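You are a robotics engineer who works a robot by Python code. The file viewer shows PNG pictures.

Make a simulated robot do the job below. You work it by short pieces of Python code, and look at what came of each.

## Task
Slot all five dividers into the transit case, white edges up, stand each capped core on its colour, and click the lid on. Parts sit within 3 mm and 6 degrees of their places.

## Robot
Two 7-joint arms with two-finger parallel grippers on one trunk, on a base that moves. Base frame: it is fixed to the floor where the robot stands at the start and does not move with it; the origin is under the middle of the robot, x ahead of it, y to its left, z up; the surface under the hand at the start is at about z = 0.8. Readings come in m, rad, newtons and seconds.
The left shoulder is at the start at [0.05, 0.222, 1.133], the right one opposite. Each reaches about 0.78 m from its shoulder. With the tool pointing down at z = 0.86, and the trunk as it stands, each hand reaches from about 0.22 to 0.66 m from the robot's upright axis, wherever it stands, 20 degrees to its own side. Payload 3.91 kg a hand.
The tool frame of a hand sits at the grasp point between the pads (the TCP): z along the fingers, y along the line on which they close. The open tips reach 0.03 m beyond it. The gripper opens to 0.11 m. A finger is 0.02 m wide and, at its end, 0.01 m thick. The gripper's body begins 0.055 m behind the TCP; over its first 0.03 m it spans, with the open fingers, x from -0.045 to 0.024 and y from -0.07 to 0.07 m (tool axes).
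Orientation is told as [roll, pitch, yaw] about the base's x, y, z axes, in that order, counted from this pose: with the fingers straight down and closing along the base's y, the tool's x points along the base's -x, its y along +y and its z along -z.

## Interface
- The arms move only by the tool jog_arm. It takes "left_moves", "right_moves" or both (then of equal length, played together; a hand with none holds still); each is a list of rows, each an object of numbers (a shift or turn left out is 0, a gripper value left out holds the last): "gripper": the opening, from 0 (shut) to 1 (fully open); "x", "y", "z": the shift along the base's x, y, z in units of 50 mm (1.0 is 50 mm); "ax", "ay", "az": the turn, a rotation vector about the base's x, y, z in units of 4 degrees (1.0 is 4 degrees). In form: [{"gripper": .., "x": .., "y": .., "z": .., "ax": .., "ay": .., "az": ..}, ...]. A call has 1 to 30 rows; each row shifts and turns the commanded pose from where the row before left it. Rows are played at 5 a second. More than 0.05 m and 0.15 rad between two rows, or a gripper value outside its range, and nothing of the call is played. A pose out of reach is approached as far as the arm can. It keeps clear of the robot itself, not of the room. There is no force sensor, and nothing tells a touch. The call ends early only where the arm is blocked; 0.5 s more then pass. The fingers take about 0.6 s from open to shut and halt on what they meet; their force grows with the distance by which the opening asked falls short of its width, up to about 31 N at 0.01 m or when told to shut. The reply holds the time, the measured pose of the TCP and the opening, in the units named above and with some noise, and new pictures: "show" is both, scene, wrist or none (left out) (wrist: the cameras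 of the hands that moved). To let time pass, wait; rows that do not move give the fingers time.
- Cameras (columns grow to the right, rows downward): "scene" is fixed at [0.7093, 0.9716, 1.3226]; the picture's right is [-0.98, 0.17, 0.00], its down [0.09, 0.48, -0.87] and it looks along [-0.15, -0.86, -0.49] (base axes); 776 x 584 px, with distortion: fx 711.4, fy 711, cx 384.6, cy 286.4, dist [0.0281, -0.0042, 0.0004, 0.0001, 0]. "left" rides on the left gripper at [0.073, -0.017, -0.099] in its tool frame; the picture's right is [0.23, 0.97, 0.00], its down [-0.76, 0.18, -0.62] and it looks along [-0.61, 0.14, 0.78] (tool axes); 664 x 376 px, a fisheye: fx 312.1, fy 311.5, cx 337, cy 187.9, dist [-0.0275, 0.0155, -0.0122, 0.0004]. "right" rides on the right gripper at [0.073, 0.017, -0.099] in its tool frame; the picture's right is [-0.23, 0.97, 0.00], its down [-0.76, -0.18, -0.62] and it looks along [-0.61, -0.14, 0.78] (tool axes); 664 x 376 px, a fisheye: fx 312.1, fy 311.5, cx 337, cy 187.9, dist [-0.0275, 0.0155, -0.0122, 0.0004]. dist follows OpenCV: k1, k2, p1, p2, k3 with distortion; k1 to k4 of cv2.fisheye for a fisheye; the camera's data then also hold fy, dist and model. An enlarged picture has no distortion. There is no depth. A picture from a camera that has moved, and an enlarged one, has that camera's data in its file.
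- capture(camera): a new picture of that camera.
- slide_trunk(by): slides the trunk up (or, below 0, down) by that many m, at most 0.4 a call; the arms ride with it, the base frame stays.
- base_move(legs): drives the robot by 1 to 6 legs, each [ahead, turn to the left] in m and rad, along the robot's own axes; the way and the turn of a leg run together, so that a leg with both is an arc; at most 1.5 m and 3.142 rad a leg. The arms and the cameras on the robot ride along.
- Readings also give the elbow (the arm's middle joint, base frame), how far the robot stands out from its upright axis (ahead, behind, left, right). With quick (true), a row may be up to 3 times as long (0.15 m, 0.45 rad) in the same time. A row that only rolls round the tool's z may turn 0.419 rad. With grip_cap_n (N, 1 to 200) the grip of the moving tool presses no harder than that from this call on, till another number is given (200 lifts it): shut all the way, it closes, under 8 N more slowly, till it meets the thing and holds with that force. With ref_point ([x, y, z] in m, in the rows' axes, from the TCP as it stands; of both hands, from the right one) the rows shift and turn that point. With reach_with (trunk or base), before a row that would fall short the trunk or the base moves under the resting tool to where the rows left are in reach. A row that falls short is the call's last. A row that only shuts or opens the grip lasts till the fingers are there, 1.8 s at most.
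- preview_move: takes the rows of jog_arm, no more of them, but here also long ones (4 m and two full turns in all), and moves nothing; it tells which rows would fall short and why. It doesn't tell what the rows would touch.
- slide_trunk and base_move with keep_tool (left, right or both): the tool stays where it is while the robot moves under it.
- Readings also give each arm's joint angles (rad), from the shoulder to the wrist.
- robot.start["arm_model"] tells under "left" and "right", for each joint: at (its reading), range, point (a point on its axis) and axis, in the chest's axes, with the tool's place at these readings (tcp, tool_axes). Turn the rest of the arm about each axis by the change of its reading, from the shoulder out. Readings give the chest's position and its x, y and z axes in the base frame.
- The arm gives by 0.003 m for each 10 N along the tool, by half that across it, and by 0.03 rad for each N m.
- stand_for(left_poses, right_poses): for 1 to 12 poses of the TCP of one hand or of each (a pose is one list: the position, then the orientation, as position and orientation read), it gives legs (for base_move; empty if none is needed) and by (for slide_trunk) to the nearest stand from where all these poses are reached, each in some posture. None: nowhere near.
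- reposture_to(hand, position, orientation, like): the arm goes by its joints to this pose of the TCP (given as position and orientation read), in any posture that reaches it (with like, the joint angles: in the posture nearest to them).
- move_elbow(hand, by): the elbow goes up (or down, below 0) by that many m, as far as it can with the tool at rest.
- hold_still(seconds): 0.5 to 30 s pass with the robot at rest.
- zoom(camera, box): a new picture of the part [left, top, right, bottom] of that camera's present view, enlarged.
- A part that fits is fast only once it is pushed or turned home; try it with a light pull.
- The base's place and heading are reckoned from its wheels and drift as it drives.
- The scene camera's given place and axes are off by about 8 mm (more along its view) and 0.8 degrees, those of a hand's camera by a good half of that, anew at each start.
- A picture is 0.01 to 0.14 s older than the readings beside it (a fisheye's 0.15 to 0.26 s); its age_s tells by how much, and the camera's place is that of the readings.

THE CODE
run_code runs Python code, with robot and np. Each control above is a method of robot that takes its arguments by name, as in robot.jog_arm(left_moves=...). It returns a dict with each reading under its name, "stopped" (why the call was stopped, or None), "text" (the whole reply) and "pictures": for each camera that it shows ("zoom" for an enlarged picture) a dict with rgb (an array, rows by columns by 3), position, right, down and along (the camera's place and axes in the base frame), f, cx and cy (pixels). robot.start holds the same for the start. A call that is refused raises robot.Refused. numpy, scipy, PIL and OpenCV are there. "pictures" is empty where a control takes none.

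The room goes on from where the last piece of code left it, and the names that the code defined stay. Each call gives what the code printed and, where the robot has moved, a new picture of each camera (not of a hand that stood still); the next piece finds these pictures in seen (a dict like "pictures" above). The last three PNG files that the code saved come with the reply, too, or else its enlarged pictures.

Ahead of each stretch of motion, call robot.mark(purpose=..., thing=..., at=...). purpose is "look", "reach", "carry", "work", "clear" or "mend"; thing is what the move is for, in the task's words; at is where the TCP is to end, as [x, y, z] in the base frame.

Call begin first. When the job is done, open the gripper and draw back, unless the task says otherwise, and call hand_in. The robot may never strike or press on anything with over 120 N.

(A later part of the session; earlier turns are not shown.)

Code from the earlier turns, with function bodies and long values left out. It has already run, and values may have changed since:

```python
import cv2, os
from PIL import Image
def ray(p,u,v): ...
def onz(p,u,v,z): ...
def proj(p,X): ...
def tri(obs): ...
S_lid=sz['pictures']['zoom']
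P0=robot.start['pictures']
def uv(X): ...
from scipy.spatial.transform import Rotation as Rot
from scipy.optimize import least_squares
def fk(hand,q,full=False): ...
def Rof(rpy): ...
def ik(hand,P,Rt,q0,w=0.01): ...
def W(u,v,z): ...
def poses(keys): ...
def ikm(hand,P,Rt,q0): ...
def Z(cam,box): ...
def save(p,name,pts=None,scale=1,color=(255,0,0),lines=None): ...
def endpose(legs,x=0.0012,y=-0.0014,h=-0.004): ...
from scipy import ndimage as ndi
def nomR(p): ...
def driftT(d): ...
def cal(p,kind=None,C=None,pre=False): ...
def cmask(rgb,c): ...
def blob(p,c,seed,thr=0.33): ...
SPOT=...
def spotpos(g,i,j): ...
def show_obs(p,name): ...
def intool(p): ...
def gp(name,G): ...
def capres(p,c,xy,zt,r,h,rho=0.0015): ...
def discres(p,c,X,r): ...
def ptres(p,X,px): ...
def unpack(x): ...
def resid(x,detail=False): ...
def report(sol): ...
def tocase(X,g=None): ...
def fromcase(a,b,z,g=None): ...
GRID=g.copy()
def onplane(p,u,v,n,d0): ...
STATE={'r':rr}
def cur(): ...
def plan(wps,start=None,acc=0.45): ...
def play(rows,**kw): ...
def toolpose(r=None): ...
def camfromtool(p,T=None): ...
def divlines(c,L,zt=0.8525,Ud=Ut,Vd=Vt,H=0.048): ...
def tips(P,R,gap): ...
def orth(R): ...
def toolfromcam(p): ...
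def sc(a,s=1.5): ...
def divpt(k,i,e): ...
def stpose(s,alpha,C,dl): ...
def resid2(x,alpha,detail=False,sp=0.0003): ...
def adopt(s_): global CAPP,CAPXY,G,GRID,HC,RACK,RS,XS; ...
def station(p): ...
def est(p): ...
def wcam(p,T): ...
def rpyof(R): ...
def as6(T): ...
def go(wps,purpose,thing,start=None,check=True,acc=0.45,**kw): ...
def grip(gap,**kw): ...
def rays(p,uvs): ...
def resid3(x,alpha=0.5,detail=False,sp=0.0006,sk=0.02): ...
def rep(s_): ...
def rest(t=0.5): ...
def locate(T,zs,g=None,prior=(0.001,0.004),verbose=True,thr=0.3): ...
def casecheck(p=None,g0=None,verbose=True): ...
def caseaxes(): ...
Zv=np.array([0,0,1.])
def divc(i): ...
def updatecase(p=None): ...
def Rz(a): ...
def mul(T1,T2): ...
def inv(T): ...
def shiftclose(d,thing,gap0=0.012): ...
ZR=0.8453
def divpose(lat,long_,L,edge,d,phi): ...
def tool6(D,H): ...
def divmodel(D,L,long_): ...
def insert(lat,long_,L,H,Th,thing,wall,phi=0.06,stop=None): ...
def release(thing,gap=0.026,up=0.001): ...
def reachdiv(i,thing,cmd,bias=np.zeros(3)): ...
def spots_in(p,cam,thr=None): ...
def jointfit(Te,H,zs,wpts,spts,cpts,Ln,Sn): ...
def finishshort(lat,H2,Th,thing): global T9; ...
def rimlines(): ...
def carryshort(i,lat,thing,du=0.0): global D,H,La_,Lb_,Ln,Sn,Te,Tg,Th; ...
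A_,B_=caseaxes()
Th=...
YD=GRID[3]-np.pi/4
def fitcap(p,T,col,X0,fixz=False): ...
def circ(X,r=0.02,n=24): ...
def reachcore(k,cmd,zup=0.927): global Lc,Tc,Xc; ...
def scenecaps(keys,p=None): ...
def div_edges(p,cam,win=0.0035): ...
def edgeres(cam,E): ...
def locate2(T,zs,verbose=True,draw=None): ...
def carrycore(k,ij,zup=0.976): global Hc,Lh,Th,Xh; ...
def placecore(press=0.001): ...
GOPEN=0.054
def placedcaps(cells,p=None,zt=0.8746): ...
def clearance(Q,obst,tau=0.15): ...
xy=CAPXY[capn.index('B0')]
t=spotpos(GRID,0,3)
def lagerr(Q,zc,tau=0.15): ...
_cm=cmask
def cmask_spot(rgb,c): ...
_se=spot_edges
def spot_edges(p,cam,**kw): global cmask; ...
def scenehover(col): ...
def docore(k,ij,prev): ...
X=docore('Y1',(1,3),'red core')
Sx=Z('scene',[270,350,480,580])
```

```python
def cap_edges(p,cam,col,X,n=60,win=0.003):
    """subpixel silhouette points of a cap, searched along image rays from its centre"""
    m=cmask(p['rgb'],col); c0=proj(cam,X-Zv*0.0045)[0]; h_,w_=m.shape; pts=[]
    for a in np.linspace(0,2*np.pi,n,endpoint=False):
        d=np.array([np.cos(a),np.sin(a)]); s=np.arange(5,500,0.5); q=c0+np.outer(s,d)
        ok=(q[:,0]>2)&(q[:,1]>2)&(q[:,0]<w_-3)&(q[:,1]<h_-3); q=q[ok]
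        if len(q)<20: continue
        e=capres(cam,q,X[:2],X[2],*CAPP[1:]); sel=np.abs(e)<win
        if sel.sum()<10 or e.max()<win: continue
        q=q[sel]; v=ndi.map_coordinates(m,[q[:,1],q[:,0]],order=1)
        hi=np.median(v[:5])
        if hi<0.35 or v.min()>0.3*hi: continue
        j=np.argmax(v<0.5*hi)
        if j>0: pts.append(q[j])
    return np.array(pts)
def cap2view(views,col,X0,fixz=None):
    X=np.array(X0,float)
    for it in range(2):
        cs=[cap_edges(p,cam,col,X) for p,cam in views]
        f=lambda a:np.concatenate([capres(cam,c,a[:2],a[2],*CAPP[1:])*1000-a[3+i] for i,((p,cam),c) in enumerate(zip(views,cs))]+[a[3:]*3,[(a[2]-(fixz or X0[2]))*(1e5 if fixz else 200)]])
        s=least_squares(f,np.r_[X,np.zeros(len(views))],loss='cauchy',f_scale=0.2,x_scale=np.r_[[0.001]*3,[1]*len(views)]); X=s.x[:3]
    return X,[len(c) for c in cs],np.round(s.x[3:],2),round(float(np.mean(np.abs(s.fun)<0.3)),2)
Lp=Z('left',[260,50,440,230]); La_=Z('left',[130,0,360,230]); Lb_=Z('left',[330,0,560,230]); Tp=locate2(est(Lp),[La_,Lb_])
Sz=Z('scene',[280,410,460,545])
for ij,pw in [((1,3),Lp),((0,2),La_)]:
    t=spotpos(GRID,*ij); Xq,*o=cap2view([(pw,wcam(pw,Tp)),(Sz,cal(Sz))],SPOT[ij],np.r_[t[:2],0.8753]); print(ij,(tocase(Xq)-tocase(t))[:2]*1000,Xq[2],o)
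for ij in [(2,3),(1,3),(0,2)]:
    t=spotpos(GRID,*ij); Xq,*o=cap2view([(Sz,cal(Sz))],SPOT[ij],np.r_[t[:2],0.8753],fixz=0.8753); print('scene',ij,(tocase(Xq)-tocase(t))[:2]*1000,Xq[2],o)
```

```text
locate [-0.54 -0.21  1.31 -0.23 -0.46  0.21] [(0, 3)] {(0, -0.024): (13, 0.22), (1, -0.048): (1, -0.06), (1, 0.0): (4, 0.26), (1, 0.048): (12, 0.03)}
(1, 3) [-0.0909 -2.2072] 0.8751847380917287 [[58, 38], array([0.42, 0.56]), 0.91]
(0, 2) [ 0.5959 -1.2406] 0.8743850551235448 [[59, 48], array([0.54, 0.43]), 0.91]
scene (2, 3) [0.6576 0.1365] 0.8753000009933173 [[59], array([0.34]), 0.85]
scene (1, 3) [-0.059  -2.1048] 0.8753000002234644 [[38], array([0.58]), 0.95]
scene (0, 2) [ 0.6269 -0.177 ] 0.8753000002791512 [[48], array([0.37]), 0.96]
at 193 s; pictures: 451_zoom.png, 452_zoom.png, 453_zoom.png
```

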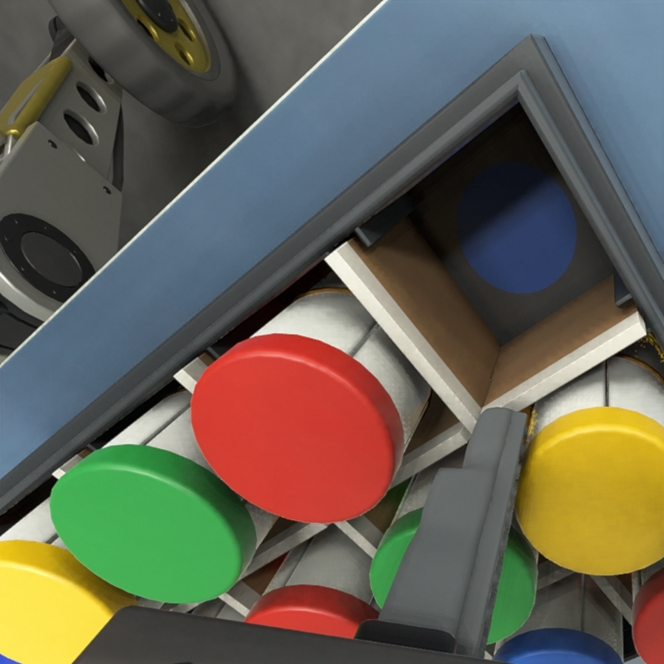

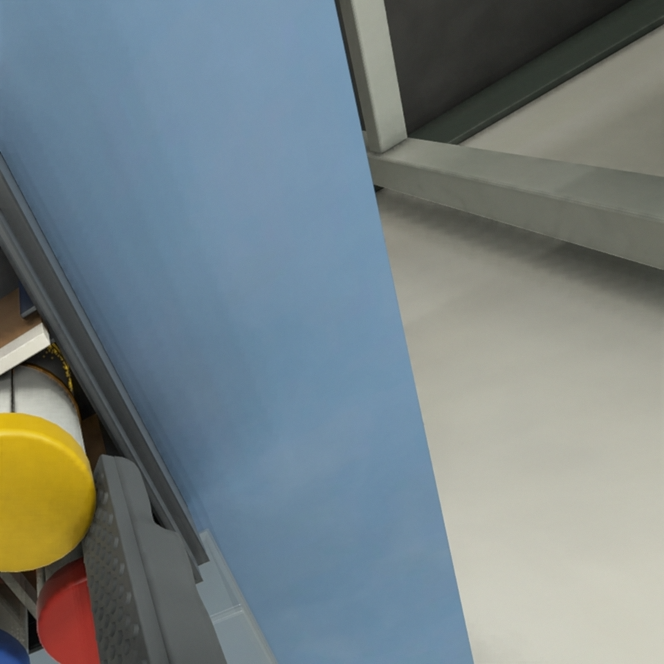

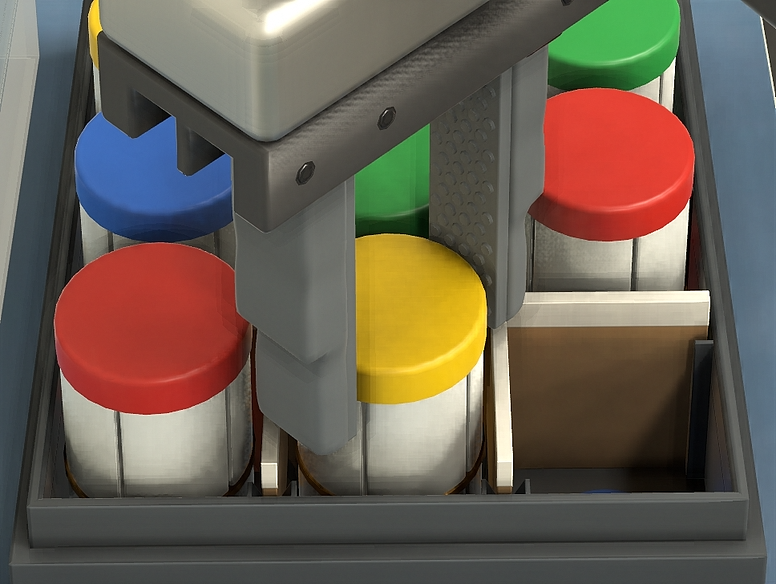

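```python
cmd=STATE['cmd'].copy()
robot.mark(purpose='carry',thing='yellow core',at=[float(a) for a in cmd[:3]+B_*0.002])
d1=B_*0.001+Zv*0.002; d2=B_*0.001-Zv*0.0017
play([dict(zip('xyz',[float(a) for a in d/0.05])) for d in (d1,d2)]); STATE['cmd'][:3]+=d1+d2; rest()
Sz=Z('scene',[280,410,460,545])
for ij in [(2,3),(1,3)]:
    t=spotpos(GRID,*ij); Xq,*o=cap2view([(Sz,cal(Sz))],SPOT[ij],np.r_[t[:2],0.875],fixz=0.875); print('scene',ij,(tocase(Xq)-tocase(t))[:2]*1000,Xq[2],o)
```

```text
t 193.9 uv [0.5474 0.6074 0.889 ] rpy deg [ -0.0573  -0.1719 -53.9153] gap 0.0392 q [1.524, 1.845, -1.707, 1.644, 1.573, -1.386, -0.834] chest z 1.1295 rows 2
scene (2, 3) [ 0.6716 -0.1636] 0.8750000008579273 [[57], array([0.38]), 0.88]
scene (1, 3) [ 0.114  -1.1316] 0.8750000002294253 [[38], array([0.62]), 0.95]
at 194 s; pictures: scene, 456_zoom.png
```

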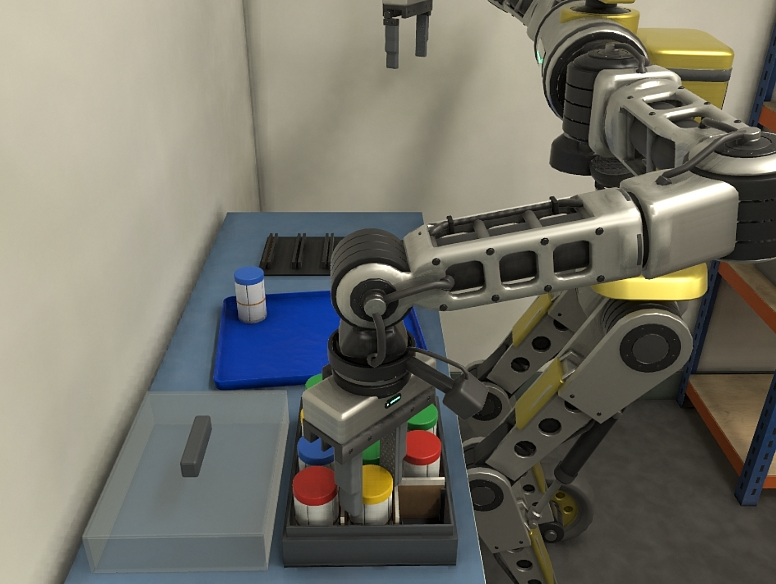

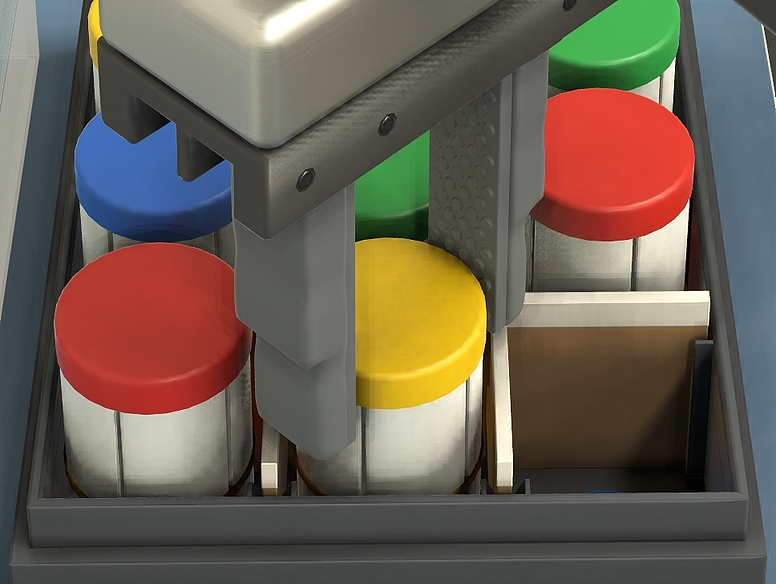

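```python
def allcaps(cells,z=0.875):
    Sa_=Z('scene',[285,360,455,460]); Sb_=Z('scene',[285,420,455,530]); out={}
    for ij in cells:
        p=Sa_ if ij[1]<2 else Sb_; t=spotpos(GRID,*ij); Xq,*o=cap2view([(p,cal(p))],SPOT[ij],np.r_[t[:2],z],fixz=z); print(ij,SPOT[ij],np.round((tocase(Xq)-tocase(t))[:2]*1000,1),o)
    return Sa_,Sb_
cmd=release('yellow core',gap=GOPEN,up=0.0005)
reachcore('B0',cmd)
e=Tc[1].T@(Xc-Tc[0]); assert np.hypot(e[0],e[1])<0.005 and 0.011<e[2]<0.019
Sa_,Sb_=allcaps([ij for ij in SPOT if ij!=(0,3)])
carrycore('B0',(0,3))
v0=proj(cal(P0['scene']),Xh)[0]; p=Z('scene',[v0[0]-60,v0[1]-45,v0[0]+60,v0[1]+45])
Xq,*o=cap2view([(Lh,wcam(Lh,Th)),(p,cal(p))],'B',Xh); print('two views',(tocase(Xq)-tocase(spotpos(GRID,0,3)))[:2]*1000,Xq[2],Xh[2],o)
```

```text
t 195.1 uv [0.5478 0.6088 0.8884] rpy deg [ -0.0573  -0.1719 -53.9153] gap 0.0543 q [1.524, 1.845, -1.709, 1.641, 1.573, -1.384, -0.838] chest z 1.1294 rows 1
t 198.4 uv [0.7187 0.2114 0.8879] rpy deg [ -0.0573  -0.1146 -53.9153] gap 0.0543 q [1.499, 0.77, -1.651, 1.564, 1.52, -1.438, 0.168] chest z 1.1342 rows 15
cap vs model [ 0.6713 -0.0266  0.6473] inliers 0.8951048951048951 cap in tool [ 2.5077 -2.0172 12.3259]
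(0, 0) Y [1.1 0.3] [[55], array([0.34]), 0.82]
(1, 0) B [ 1.6 -0.3] [[45], array([0.3]), 0.83]
(2, 0) G [0.3 1.9] [[51], array([0.09]), 0.96]
(0, 1) G [-0.4 -0.3] [[60], array([0.3]), 0.76]
(1, 1) R [0.7 0.3] [[60], array([0.36]), 0.74]
(2, 1) Y [ 1.6 -0.3] [[54], array([0.6]), 0.84]
(0, 2) R [ 0.6 -0.5] [[60], array([0.39]), 0.94]
(1, 2) G [1.2 0.6] [[53], array([0.25]), 0.89]
(2, 2) B [ 0.8 -1.2] [[52], array([0.24]), 0.98]
(1, 3) Y [ 0.  -1.3] [[52], array([0.58]), 0.87]
(2, 3) R [ 0.6 -0.2] [[58], array([0.39]), 0.98]
t 199.9 uv [0.714  0.2123 0.89  ] rpy deg [  0.0573  -0.1719 -53.9153] gap 0.0393 q [1.501, 0.78, -1.651, 1.587, 1.517, -1.438, 0.18] chest z 1.1342 rows 2
t 203.8 uv [0.5012 0.607  0.9499] rpy deg [  0.0573  -0.1719 -53.9153] gap 0.0393 q [1.716, 2.021, -1.634, 1.796, 1.527, -1.648, -0.859] chest z 1.1339 rows 17
locate [-0.69  0.31  0.34  0.11 -0.1  -0.37] [(0, 3), (0, 3)] {(0, -0.024): (1, 0.39), (1, -0.048): (3, -0.27), (1, 0.0): (6, 0.18), (1, 0.048): (7, -0.02)}
cap in tool [ 0.8182 -0.0766 13.4138] inl 0.7101449275362319 top off [-0.6654  0.8134] bottom off [-0.6971  0.8455] bottom z 0.865581728422822
two views [-0.3164  0.5564] 0.9355884224137729 0.9362817141062174 [[56, 32], array([0.21, 0.16]), 0.84]
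at 204 s; pictures: scene, left, a.png, b.png
```

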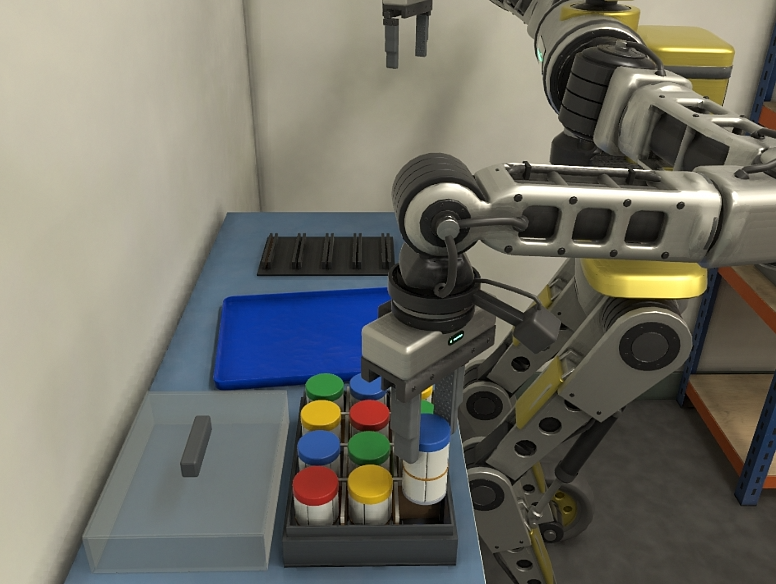

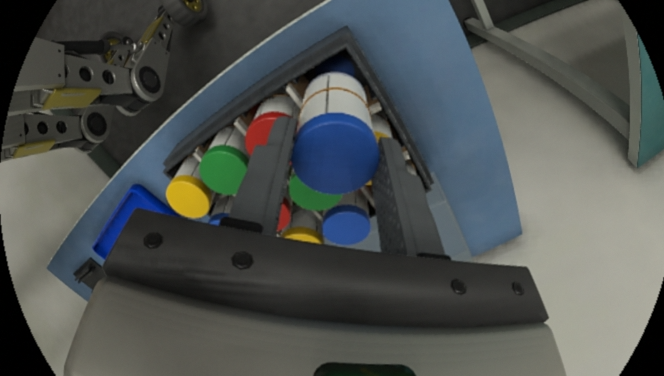

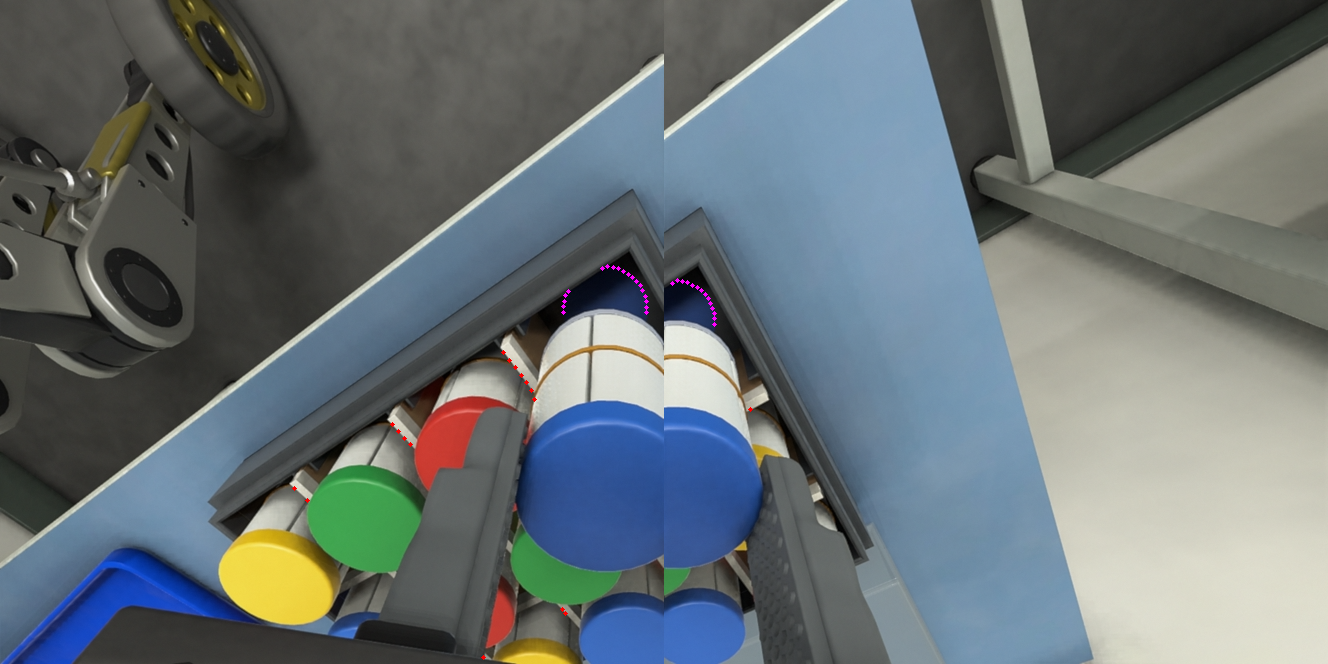

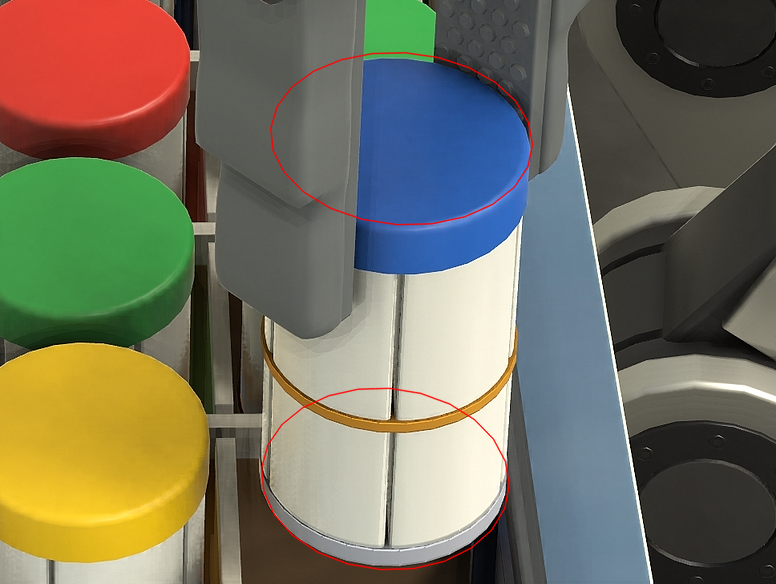

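```python
cmd=STATE['cmd'].copy(); dz=0.8746-Xq[2]
r=go([dict(p=cmd[:3]+Zv*(dz+0.006),rpy=cmd[3:],v=0.07),dict(p=cmd[:3]+Zv*(dz-0.0003),rpy=cmd[3:],v=0.03)],'carry','blue core',start=cmd); rest()
Lp=Z('left',[260,50,440,230]); Tp=est(Lp); Sz=Z('scene',[340,420,470,540])
t=spotpos(GRID,0,3)
for views,fz in [([(Lp,wcam(Lp,Tp)),(Sz,cal(Sz))],None),([(Sz,cal(Sz))],0.875)]:
    Xq,*o=cap2view(views,'B',np.r_[t[:2],0.875],fixz=fz); print((tocase(Xq)-tocase(t))[:2]*1000,Xq[2],o)
SL1=Z('scene',[150,400,250,490]); SL2=Z('scene',[190,500,310,584]); SL3=Z('scene',[70,500,190,584])
```

```text
t 205.7 uv [0.5017 0.6059 0.8873] rpy deg [  0.0573  -0.1719 -53.9153] gap 0.0393 q [1.672, 2.009, -1.798, 1.777, 1.503, -1.443, -0.855] chest z 1.1308 rows 6
[ 0.4506 -0.3792] 0.8742261097962563 [[56, 32], array([ 0.13, -0.07]), 0.77]
[0.9896 0.1468] 0.8750000008007044 [[32], array([0.24]), 0.88]
at 206 s; pictures: scene, left, 480_zoom.png, 481_zoom.png, 482_zoom.png
```

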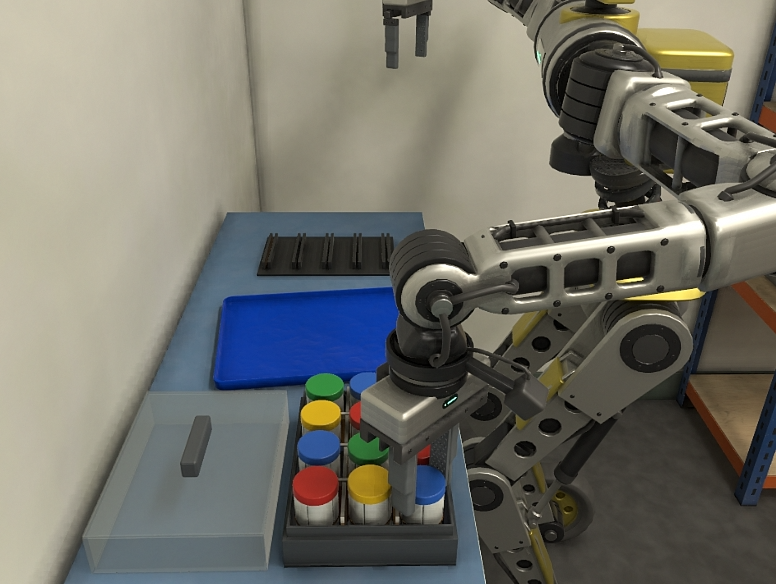

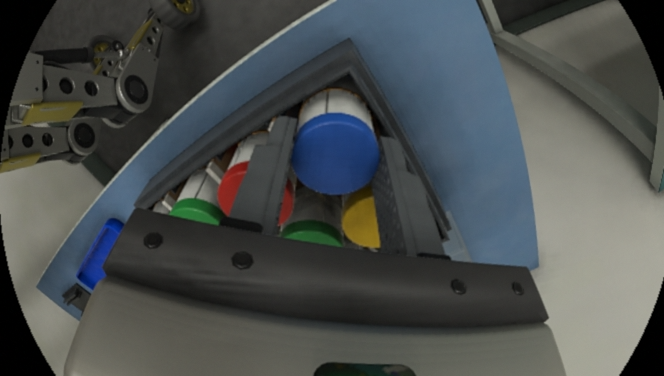

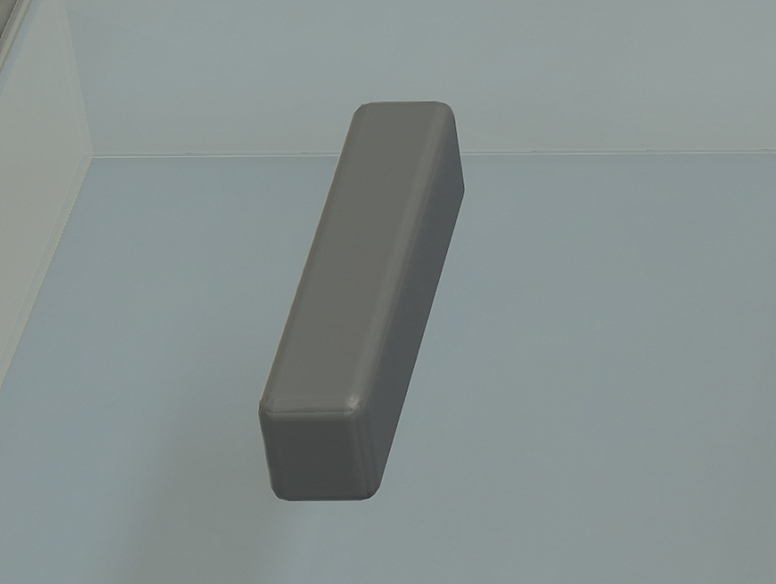

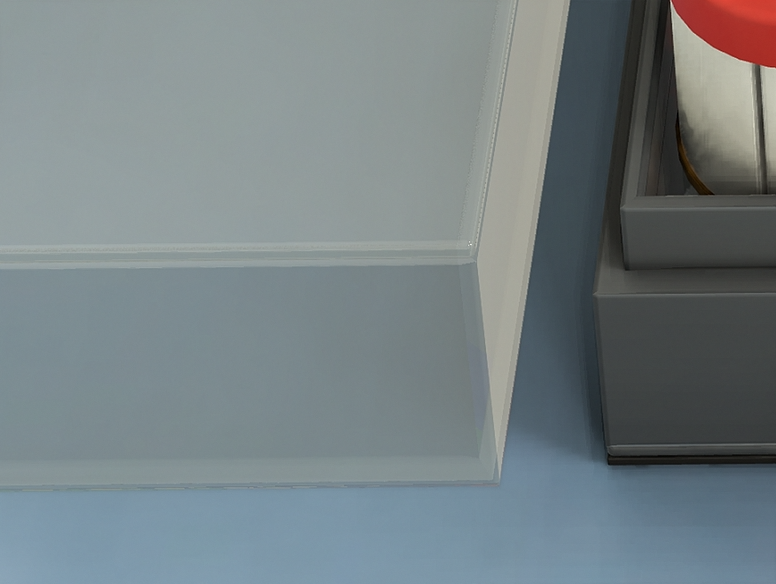

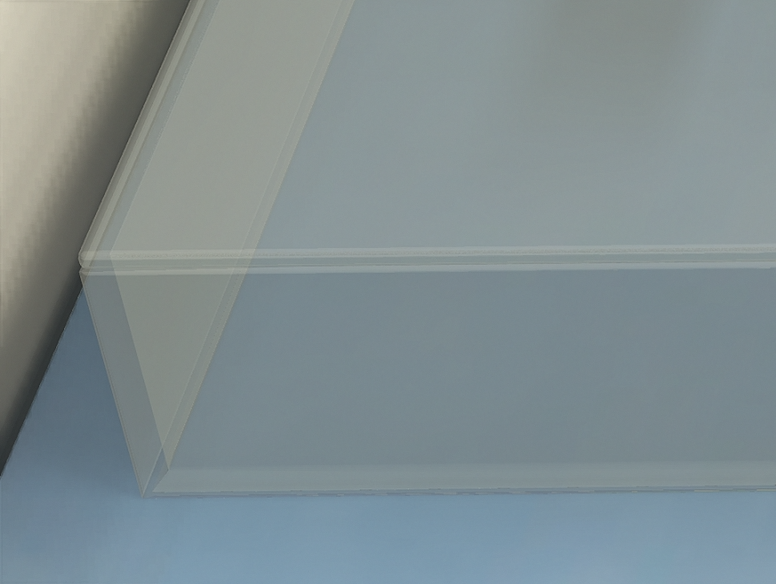

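```python
c1=cal(SL1);c2=cal(SL2);c3=cal(SL3);cl=cal(S_lid)
ZT=0.8003
bR=onz(c2,499,484,ZT); bL=onz(c3,143,496,ZT); bF=onz(cl,676,126,ZT); bFL=onz(c1,91,157,ZT)
print('bottom',tocase(bR),tocase(bL),tocase(bF),'inner far left',tocase(bFL))
print('case foot',tocase(onz(c2,608,464,ZT)))
for p,px,b in [(c2,(476,247),bR),(c3,(79,253),bL),(cl,(668,32),bF)]:
    o,d=ray(p,*px); t=((b-o)[:2]@d[:2])/(d[:2]@d[:2]); print('top',tocase(o+t*d))
# model fit
LP=[(SL2,(-1,1,0),(499,484)),(SL3,(1,1,0),(143,496)),(S_lid,(-1,-1,0),(676,126)),(SL2,(-1,1,1),(476,247)),(SL3,(1,1,1),(78,253)),(S_lid,(-1,-1,1),(668.5,31.5)),(S_lid,(1,-1,1),(260.5,32.5))]
HP=[(SL1,(1,1,1),(257,407)),(SL1,(-1,1,1),(365,405)),(SL1,(1,-1,1),(358,101)),(SL1,(-1,-1,1),(452,100)),(SL1,(1,1,0),(275,501)),(SL1,(-1,1,0),(377,500)),(SL1,(-1,-1,0),(466,187))]
def lidpt(x,s): return np.array([x[0],x[1],ZT])+Rz(x[2])@np.array([s[0]*x[3],s[1]*x[4],s[2]*x[5]])
def hpt(x,s): return np.array([x[0],x[1],ZT])+Rz(x[2])@np.array([s[0]*x[6],s[1]*x[7],x[5]+s[2]*x[8]])
s=least_squares(lambda x:np.concatenate([ptres(cal(p),lidpt(x,k),px) for p,k,px in LP]+[ptres(cal(p),hpt(x,k),px)*0.5 for p,k,px in HP])*1000,np.r_[W(0.716,0.54,0)[:2],GRID[3],0.077,0.101,0.048,0.008,0.035,0.02])
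LID=s.x; print(LID,uv(np.r_[LID[:2],0]),np.degrees(LID[2]),np.degrees(GRID[3]),np.round(s.fun,1))
```

```text
bottom [0.0921 0.1045 0.8003] [0.2466 0.1045 0.8003] [ 0.0921 -0.0971  0.8003] inner far left [ 0.2449 -0.0965  0.8003]
case foot [0.0774 0.1014 0.8003]
top [0.0919 0.1045 0.8467]
top [0.2462 0.1042 0.8473]
top [ 0.0925 -0.097   0.8462]
[ 0.7938  0.4205 -0.1561  0.0772  0.1006  0.0468  0.0074  0.0339  0.0194] [0.7182 0.5395 0.    ] -8.943133659590186 -8.911633725574529 [ 0.  -0.1  0.2 -0.1  0.   0.1 -0.3 -0.3 -0.1  0.1  0.2 -0.5 -0.1 -0.   0.  -0.1 -0.2  0.  -0.1  0.   0.1  0.1  0.   0.4  0.   0.4  0.1  0.8]
at 206 s; pictures: none, as the robot has not moved
```

```python
print('inner corner',tocase(onz(c3,168,467,ZT)),tocase(onz(c2,481,456,ZT)))
cmd=release('blue core',gap=GOPEN,up=0.0005)
YH=LID[2]-np.pi/2; ZH=ZT+LID[5]+0.0025+0.03
r=go([dict(p=[cmd[0],cmd[1],0.936],rpy=cmd[3:],v=0.13,rad=0.018),dict(p=[LID[0],LID[1],0.93],yaw=YH,rad=0.025,g=0.04),dict(p=[LID[0],LID[1],ZH],yaw=YH,v=0.08)],'reach','lid',start=cmd); rest()
def lidlines(D,handle=True,top=True,inner=False):
    P,R=D; ls=[]; cs=[(1,1),(1,-1),(-1,-1),(-1,1)]
    def box(hx,hy,z0,z1):
        for i in range(4):
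            a,b=cs[i],cs[(i+1)%4]
            for z in (z0,z1): ls.append((P+R@[a[0]*hx,a[1]*hy,z],P+R@[b[0]*hx,b[1]*hy,z]))
            ls.append((P+R@[a[0]*hx,a[1]*hy,z0],P+R@[a[0]*hx,a[1]*hy,z1]))
    box(LID[3],LID[4],0,LID[5] if top else 0)
    if handle: box(LID[6],LID[7],LID[5],LID[5]+LID[8])
    return ls
DL0=(np.r_[LID[:2],ZT],Rz(LID[2]))
Lh=Z('left',[270,40,430,230]); Tg=est(Lh); print('handle centre in tool',Tg[1].T@(DL0[0]+Zv*LID[5]-Tg[0]),as6(Tg))
save(wcam(Lh,Tg),'a.png',lines=lidlines(DL0))
Sh=Z('scene',[130,380,270,485]); save(cal(Sh),'b.png',tips(*Tg,0.04),lines=lidlines(DL0))
Sa_,Sb_=allcaps(list(SPOT))
S_case6=Z('scene',[270,350,480,580]); save(cal(S_case6),'c.png',lines=rimlines())
```

```text
inner corner [0.2448 0.0997 0.8003] [0.0952 0.0998 0.8003]
t 207.0 uv [0.5014 0.6061 0.887 ] rpy deg [  0.0573  -0.1719 -53.9153] gap 0.054 q [1.672, 2.011, -1.798, 1.778, 1.503, -1.443, -0.857] chest z 1.1307 rows 1
t 209.7 uv [0.7184 0.5385 0.8771] rpy deg [  0.       0.1719 -98.8925] gap 0.0403 q [1.534, 1.248, -1.761, 1.154, 1.649, -1.361, -1.518] chest z 1.1331 rows 11
handle centre in tool [ 0.0006 -0.0006  0.0305] [ 0.7943  0.4198  0.8776  0.0019  0.0022 -1.7267]
(0, 0) Y [1.1 0.3] [[55], array([0.35]), 0.86]
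(1, 0) B [ 1.7 -0.3] [[46], array([0.28]), 0.81]
(2, 0) G [0.3 1.9] [[51], array([0.08]), 0.92]
(0, 1) G [-0.4 -0.3] [[60], array([0.27]), 0.76]
(1, 1) R [0.6 0.3] [[59], array([0.34]), 0.8]
(2, 1) Y [ 1.5 -0.2] [[54], array([0.56]), 0.88]
(0, 2) R [ 0.6 -0.5] [[60], array([0.37]), 0.84]
(1, 2) G [1.2 0.7] [[54], array([0.21]), 0.84]
(2, 2) B [ 0.8 -1.1] [[51], array([0.22]), 0.96]
(0, 3) B [1. 0.] [[60], array([0.26]), 0.9]
(1, 3) Y [ 0.  -1.3] [[57], array([0.55]), 0.93]
(2, 3) R [ 0.6 -0.2] [[58], array([0.38]), 0.98]
at 210 s; pictures: scene, left, a.png, b.png, c.png
```

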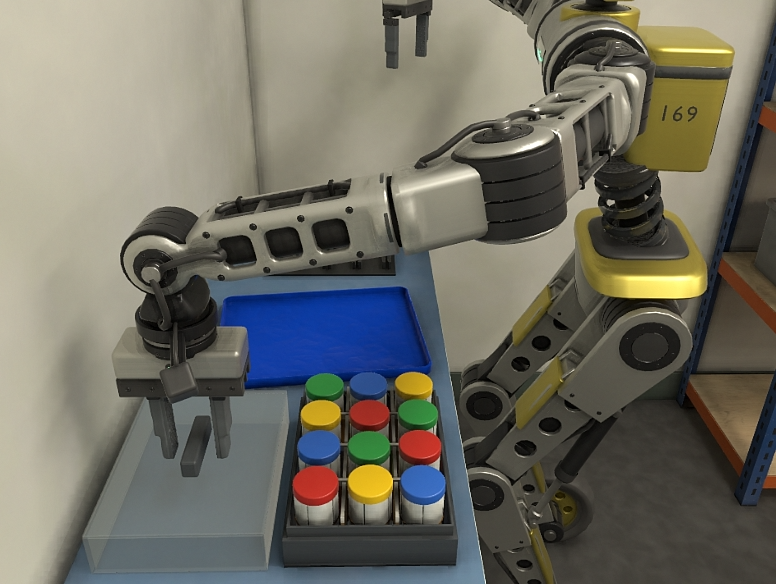

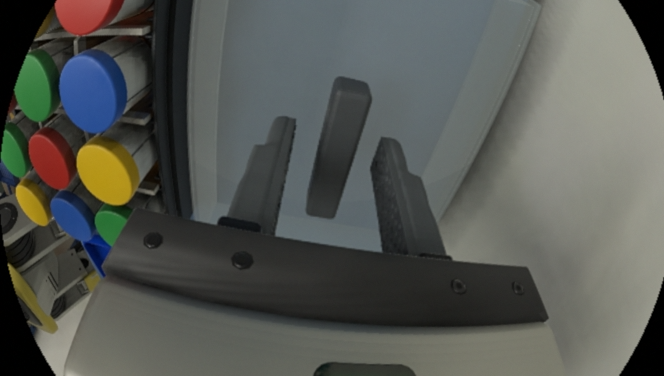

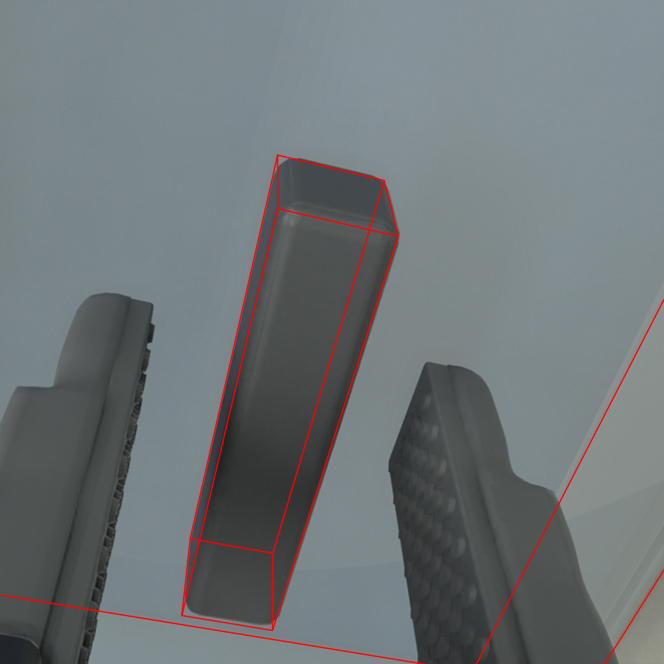

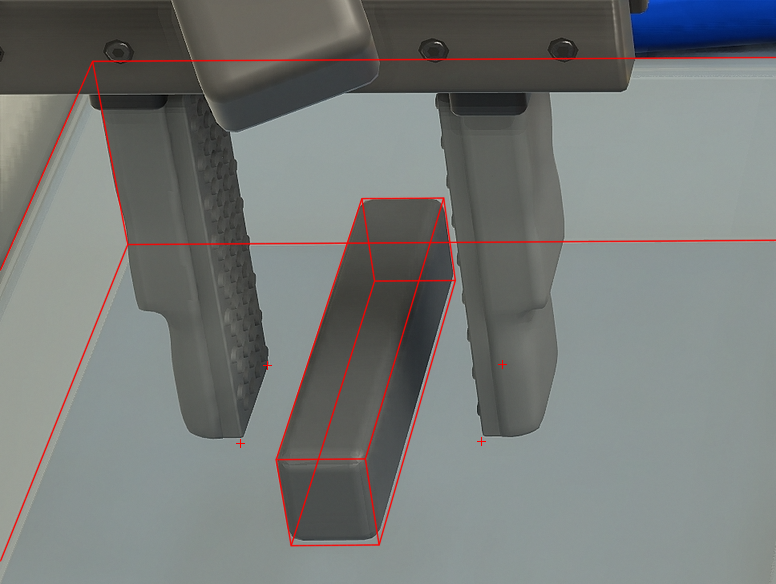

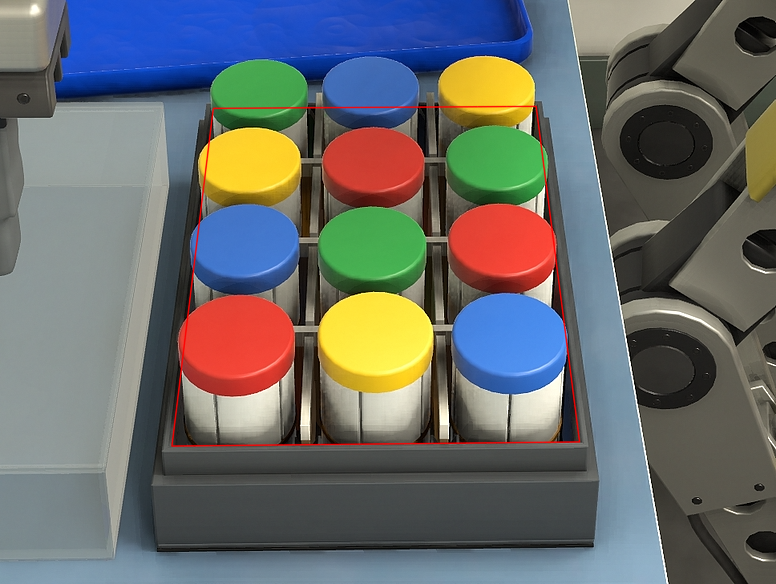

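```python
robot.mark(purpose='reach',thing='lid',at=[float(a) for a in Tg[0]])
grip(0); rest()
Lh=Z('left',[270,40,430,230]); Tg=est(Lh); HL=mul(inv(Tg),DL0); HL[0][1]=0; print(HL[0],rpyof(HL[1]))
save(wcam(Lh,Tg),'c.png',lines=lidlines(mul(Tg,HL)))
RA,RB=0.0737,0.0977; SA=-1
def lidpose(off,depth,ta,tb):
    """lid frame (bottom centre); low corner at (SA,+1), 'depth' under the rim top, shifted 'off' outward; ta: tilt about a, tb: about b"""
    Rw=Rz(GRID[3]); R=Rw@Rot.from_rotvec([-ta,SA*tb,0]).as_matrix()
    c=np.array([SA*RA,RB,0]); piv=np.array([GRID[0],GRID[1],ZR])+Rw@(c+np.array([SA*off[0],off[1],0]))
    return piv+R@(-c-np.array([0,0,depth])),R
h=tool6(lidpose((0.0005,0.0005),-0.012,0.022,0.022),HL); print(tocase(h[:3]),h[3:])
p0=Tg[0]
r=go([dict(p=[p0[0],p0[1],0.975],yaw=YH,v=0.12,rad=0.015),dict(p=[h[0],h[1],0.978],rpy=h[3:],rad=0.01,v=0.15),dict(p=h[:3],rpy=h[3:],v=0.05)],'carry','lid',start=as6(Tg)); rest()
Lh2=Z('left',[270,40,430,230]); Te=est(Lh2); D=mul(Te,HL); print(tocase(D[0]),Rot.from_matrix(Rz(GRID[3]).T@D[1]).as_rotvec())
Sl=Z('scene',[265,350,485,575]); save(cal(Sl),'a.png',lines=lidlines(D)); save(Sl,'b.png')
```

```text
t 210.7 uv [0.7185 0.5387 0.8775] rpy deg [  0.1146   0.1719 -98.8925] gap 0.0153 q [1.536, 1.248, -1.761, 1.154, 1.648, -1.361, -1.517] chest z 1.1331 rows 1
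[0.0005 0.     0.0773] [ 0.0022  0.0018 -1.5706]
[-0.0026  0.0019  0.9384] [ 0.0238 -0.0198 -1.7263]
t 214.4 uv [0.546  0.5388 0.9394] rpy deg [  1.4324  -1.3178 -98.9498] gap 0.0153 q [1.747, 1.888, -1.693, 1.911, 1.552, -1.604, -1.389] chest z 1.1275 rows 14
[-0.0011  0.0018  0.8613] [-0.0254 -0.0227 -0.0006]
at 215 s; pictures: scene, left, c.png, a.png, b.png
```

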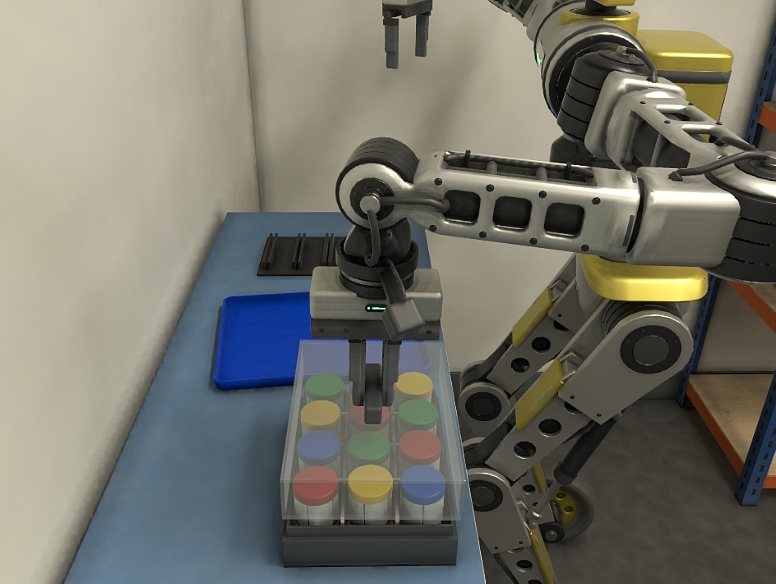

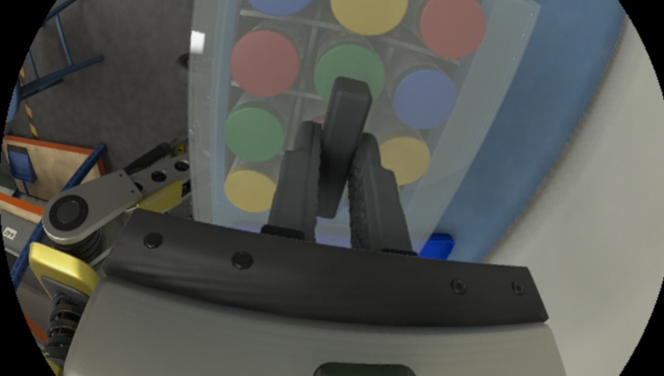

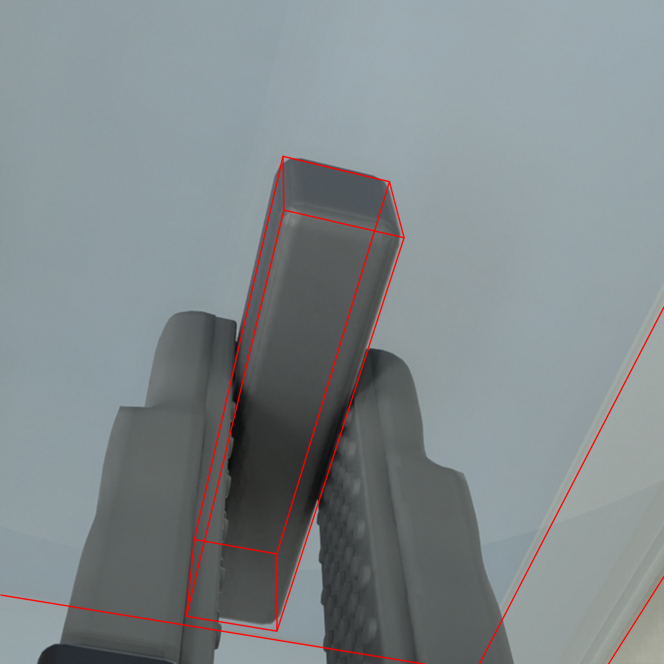

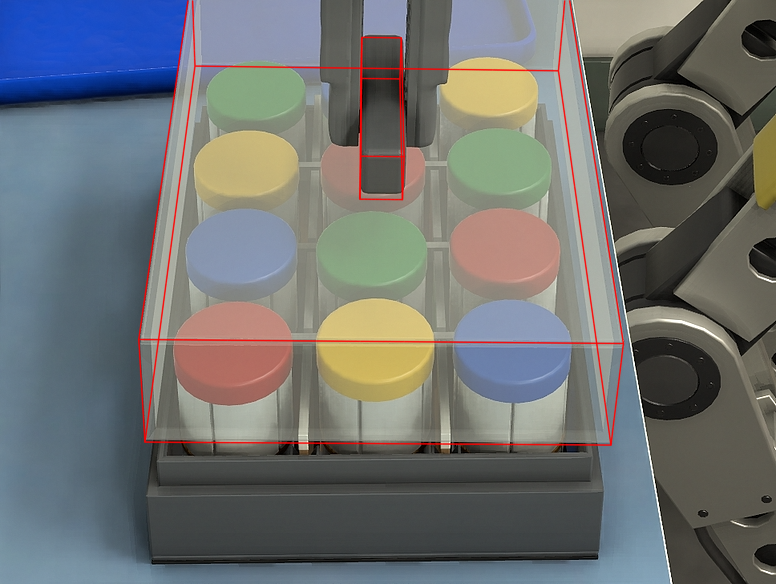

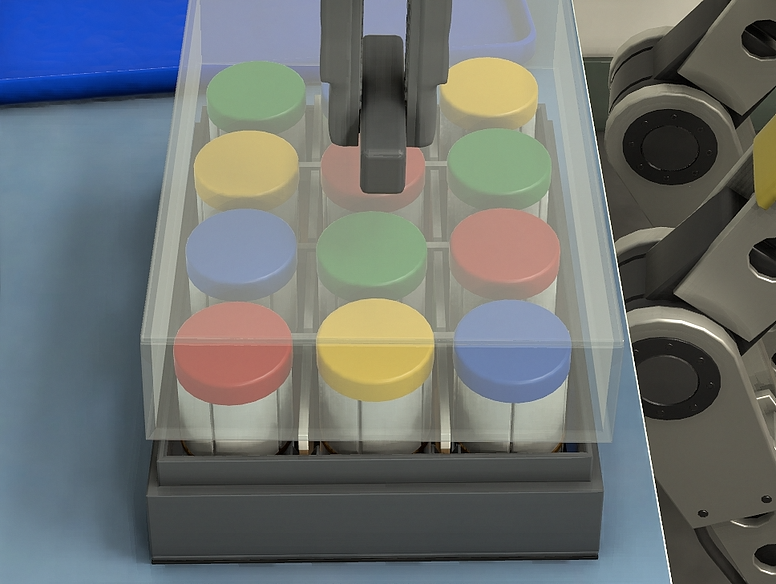

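```python
Q1=Z('scene',[270,470,350,550]); Q2=Z('scene',[400,470,480,550]); Q3=Z('scene',[285,325,455,385])
Wa=Z('left',[180,0,400,240]); Wb=Z('left',[350,0,570,240])
def crop(p,box): return p['rgb'][box[1]:box[3],box[0]:box[2]]
save(Q1,'a.png');save(Q2,'b.png');save(Q3,'c.png')
for p,ks in [(Q1,[(1,1,0),(1,1,1)]),(Q2,[(-1,1,0),(-1,1,1)]),(Q3,[(1,-1,1),(-1,-1,1)])]:
    print(proj(cal(p),[D[0]+D[1]@(np.array(k)*LID[3:6]) for k in ks]))
```

```text
[[178.4798 364.9891]
 [160.9748  76.1379]]
[[538.4646 373.4682]
 [573.7289  87.4123]]
[[ 66.2508 224.3628]
 [722.7027 233.9889]]
at 215 s; pictures: a.png, b.png, c.png
```

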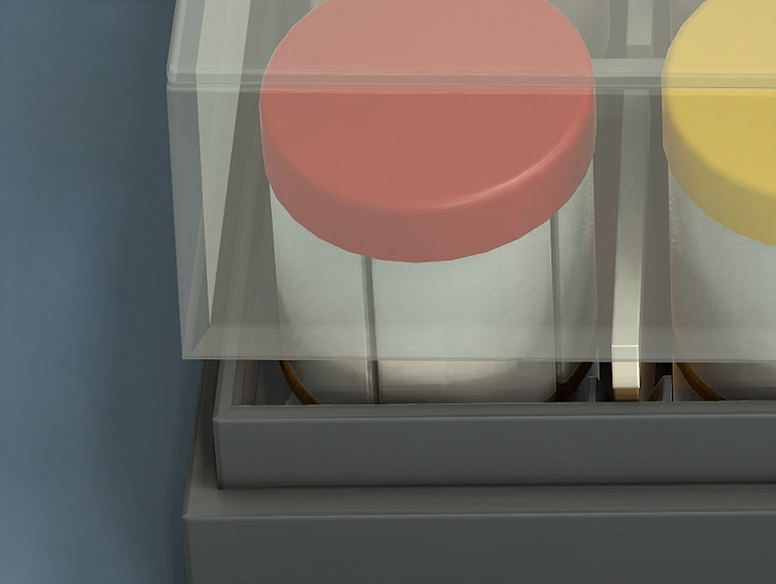

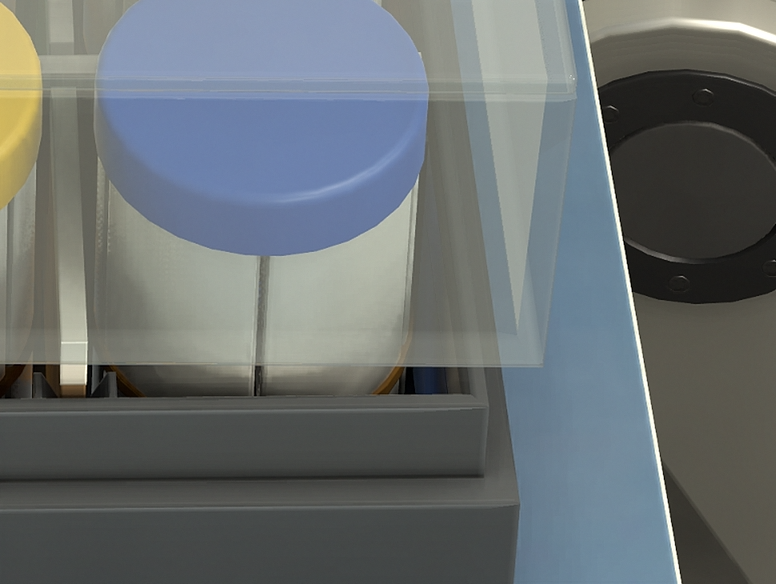

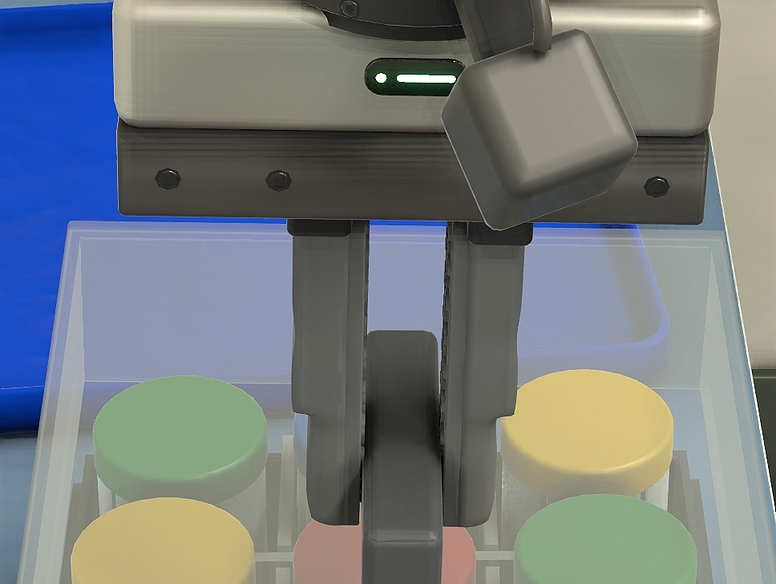

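```python
print('rim',tocase(onz(cal(Q1),213,417,ZR)),tocase(onz(cal(Q2),489,407,ZR)),'shoulder',tocase(onz(cal(Q1),183,517,0.8343)),tocase(onz(cal(Q2),520,502,0.8343)))
CAPS={}
for ij in SPOT:
    p=Sa_ if ij[1]<2 else Sb_; CAPS[ij]=cap2view([(p,cal(p))],SPOT[ij],np.r_[spotpos(GRID,*ij)[:2],0.8748],fixz=0.8748)[0]
def tint(rgb,c):
    a=cv2.GaussianBlur(rgb.astype(np.float32),(0,0),1.0); R_,G_,B_=a[...,0],a[...,1],a[...,2]
    return {'R':R_-(G_+B_)/2,'G':G_-(R_+B_)/2,'B':B_-(R_+G_)/2,'Y':(R_+G_)/2-B_}[c]/60.
def capobs(zs,T):
    global cmask
    out=[]; cmask=tint
    try:
        for p in zs:
            cam=wcam(p,T)
            for ij,X in CAPS.items():
                q=proj(cam,X)[0]
                if q.min()<10 or q.max()>654: continue
                c=cap_edges(p,cam,SPOT[ij],X,win=0.0035)
                if len(c)>20: out.append((p,ij,c))
    finally: cmask=_cm
    return out
Wh=Z('left',[310,60,390,140]); Wc=Z('left',[490,0,570,60])
def lidfit(Te,H,obs,spts,wpts):
    def mk(d): return (Te[0]+d[:3],Rot.from_rotvec(d[3:6]).as_matrix()@Te[1]),(H[0]+d[7:10],Rot.from_rotvec(d[10:13]).as_matrix()@H[1])
    def f(d,det=False):
        T,Hn=mk(d); D=mul(T,Hn)
        o=[(capres(wcam(p,T),c,CAPS[ij][:2],CAPS[ij][2],*CAPP[1:])-d[6])/0.001 for p,ij,c in obs]
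        e=[ptres(cal(p),D[0]+D[1]@(np.array(k)*LID[3:6]),px)/0.00025 for p,k,px in spts]+[ptres(wcam(p,T),D[0]+D[1]@np.array(x),px)/0.0003 for p,x,px in wpts]
        if det: return e,[round(float(np.median(np.abs(a))),2) for a in o]
        return np.concatenate(o+e+[d[:3]/0.001,d[3:6]/0.004,[d[6]/0.0004],d[7:10]/np.array([0.0005,0.0004,0.0007]),d[10:13]/np.array([0.003,0.005,0.003])])
    s=least_squares(f,np.zeros(13),loss='cauchy',f_scale=1.0,x_scale=0.001)
    e,o=f(s.x,True); print('fit',np.round(s.x*1000,2),[a[1] for a in obs],o,np.round(np.array(e).ravel(),1))
    T,Hn=mk(s.x); D=mul(T,Hn); print('tool',tocase(T[0]),rpyof(T[1]),'lid',tocase(D[0]),Rot.from_matrix(Rz(GRID[3]).T@D[1]).as_rotvec())
    return T,Hn
obs=capobs([Wa,Wb],Te)
spts=[(Q1,(1,1,0),(183,358)),(Q1,(1,1,1),(166,72)),(Q2,(-1,1,0),(542,367)),(Q2,(-1,1,1),(578,82)),(Q3,(1,-1,1),(68,221)),(Q3,(-1,-1,1),(725,230))]
Th,HL2=lidfit(Te,HL,obs,spts,[])
D=mul(Th,HL2)
ims=[]
for p in (Wa,Wb):
    save(wcam(p,Th),'t.png',lines=lidlines(D)+sum([circ(CAPS[ij]) for q,ij,c in obs if q is p],[])); ims.append(np.array(Image.open('t.png')))
Image.fromarray(np.hstack(ims)).save('a.png'); save(wcam(Wh,Th),'b.png',lines=lidlines(D)); save(wcam(Wc,Th),'c.png',pts=[D[0]+D[1]@LID[3:6]])
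```

```text
rim [0.0736 0.0964 0.8453] [-0.0735  0.0968  0.8453] shoulder [0.0773 0.1017 0.8343] [-0.0774  0.1015  0.8343]
fit [-0.33 -0.67 -0.45 -8.73 -1.75  0.79 -0.3   0.11 -0.43 -0.47  2.24  4.95  0.05] [(0, 0), (0, 1), (2, 1), (0, 2), (1, 2), (1, 3), (2, 1), (2, 2), (1, 3), (2, 3)] [0.29, 0.38, 0.74, 0.3, 0.32, 0.18, 0.4, 0.32, 0.29, 0.43] [ 0.5  0.3  0.4 -0.3 -0.4  0.1 -0.4  0.2  0.2 -0.5 -1.   0.2]
tool [-0.0032  0.0024  0.9381] [ 0.0276 -0.0316 -1.7262] lid [-0.0015  0.0006  0.8613] [-0.0288 -0.0235  0.0003]
at 215 s; pictures: a.png, b.png, c.png
```

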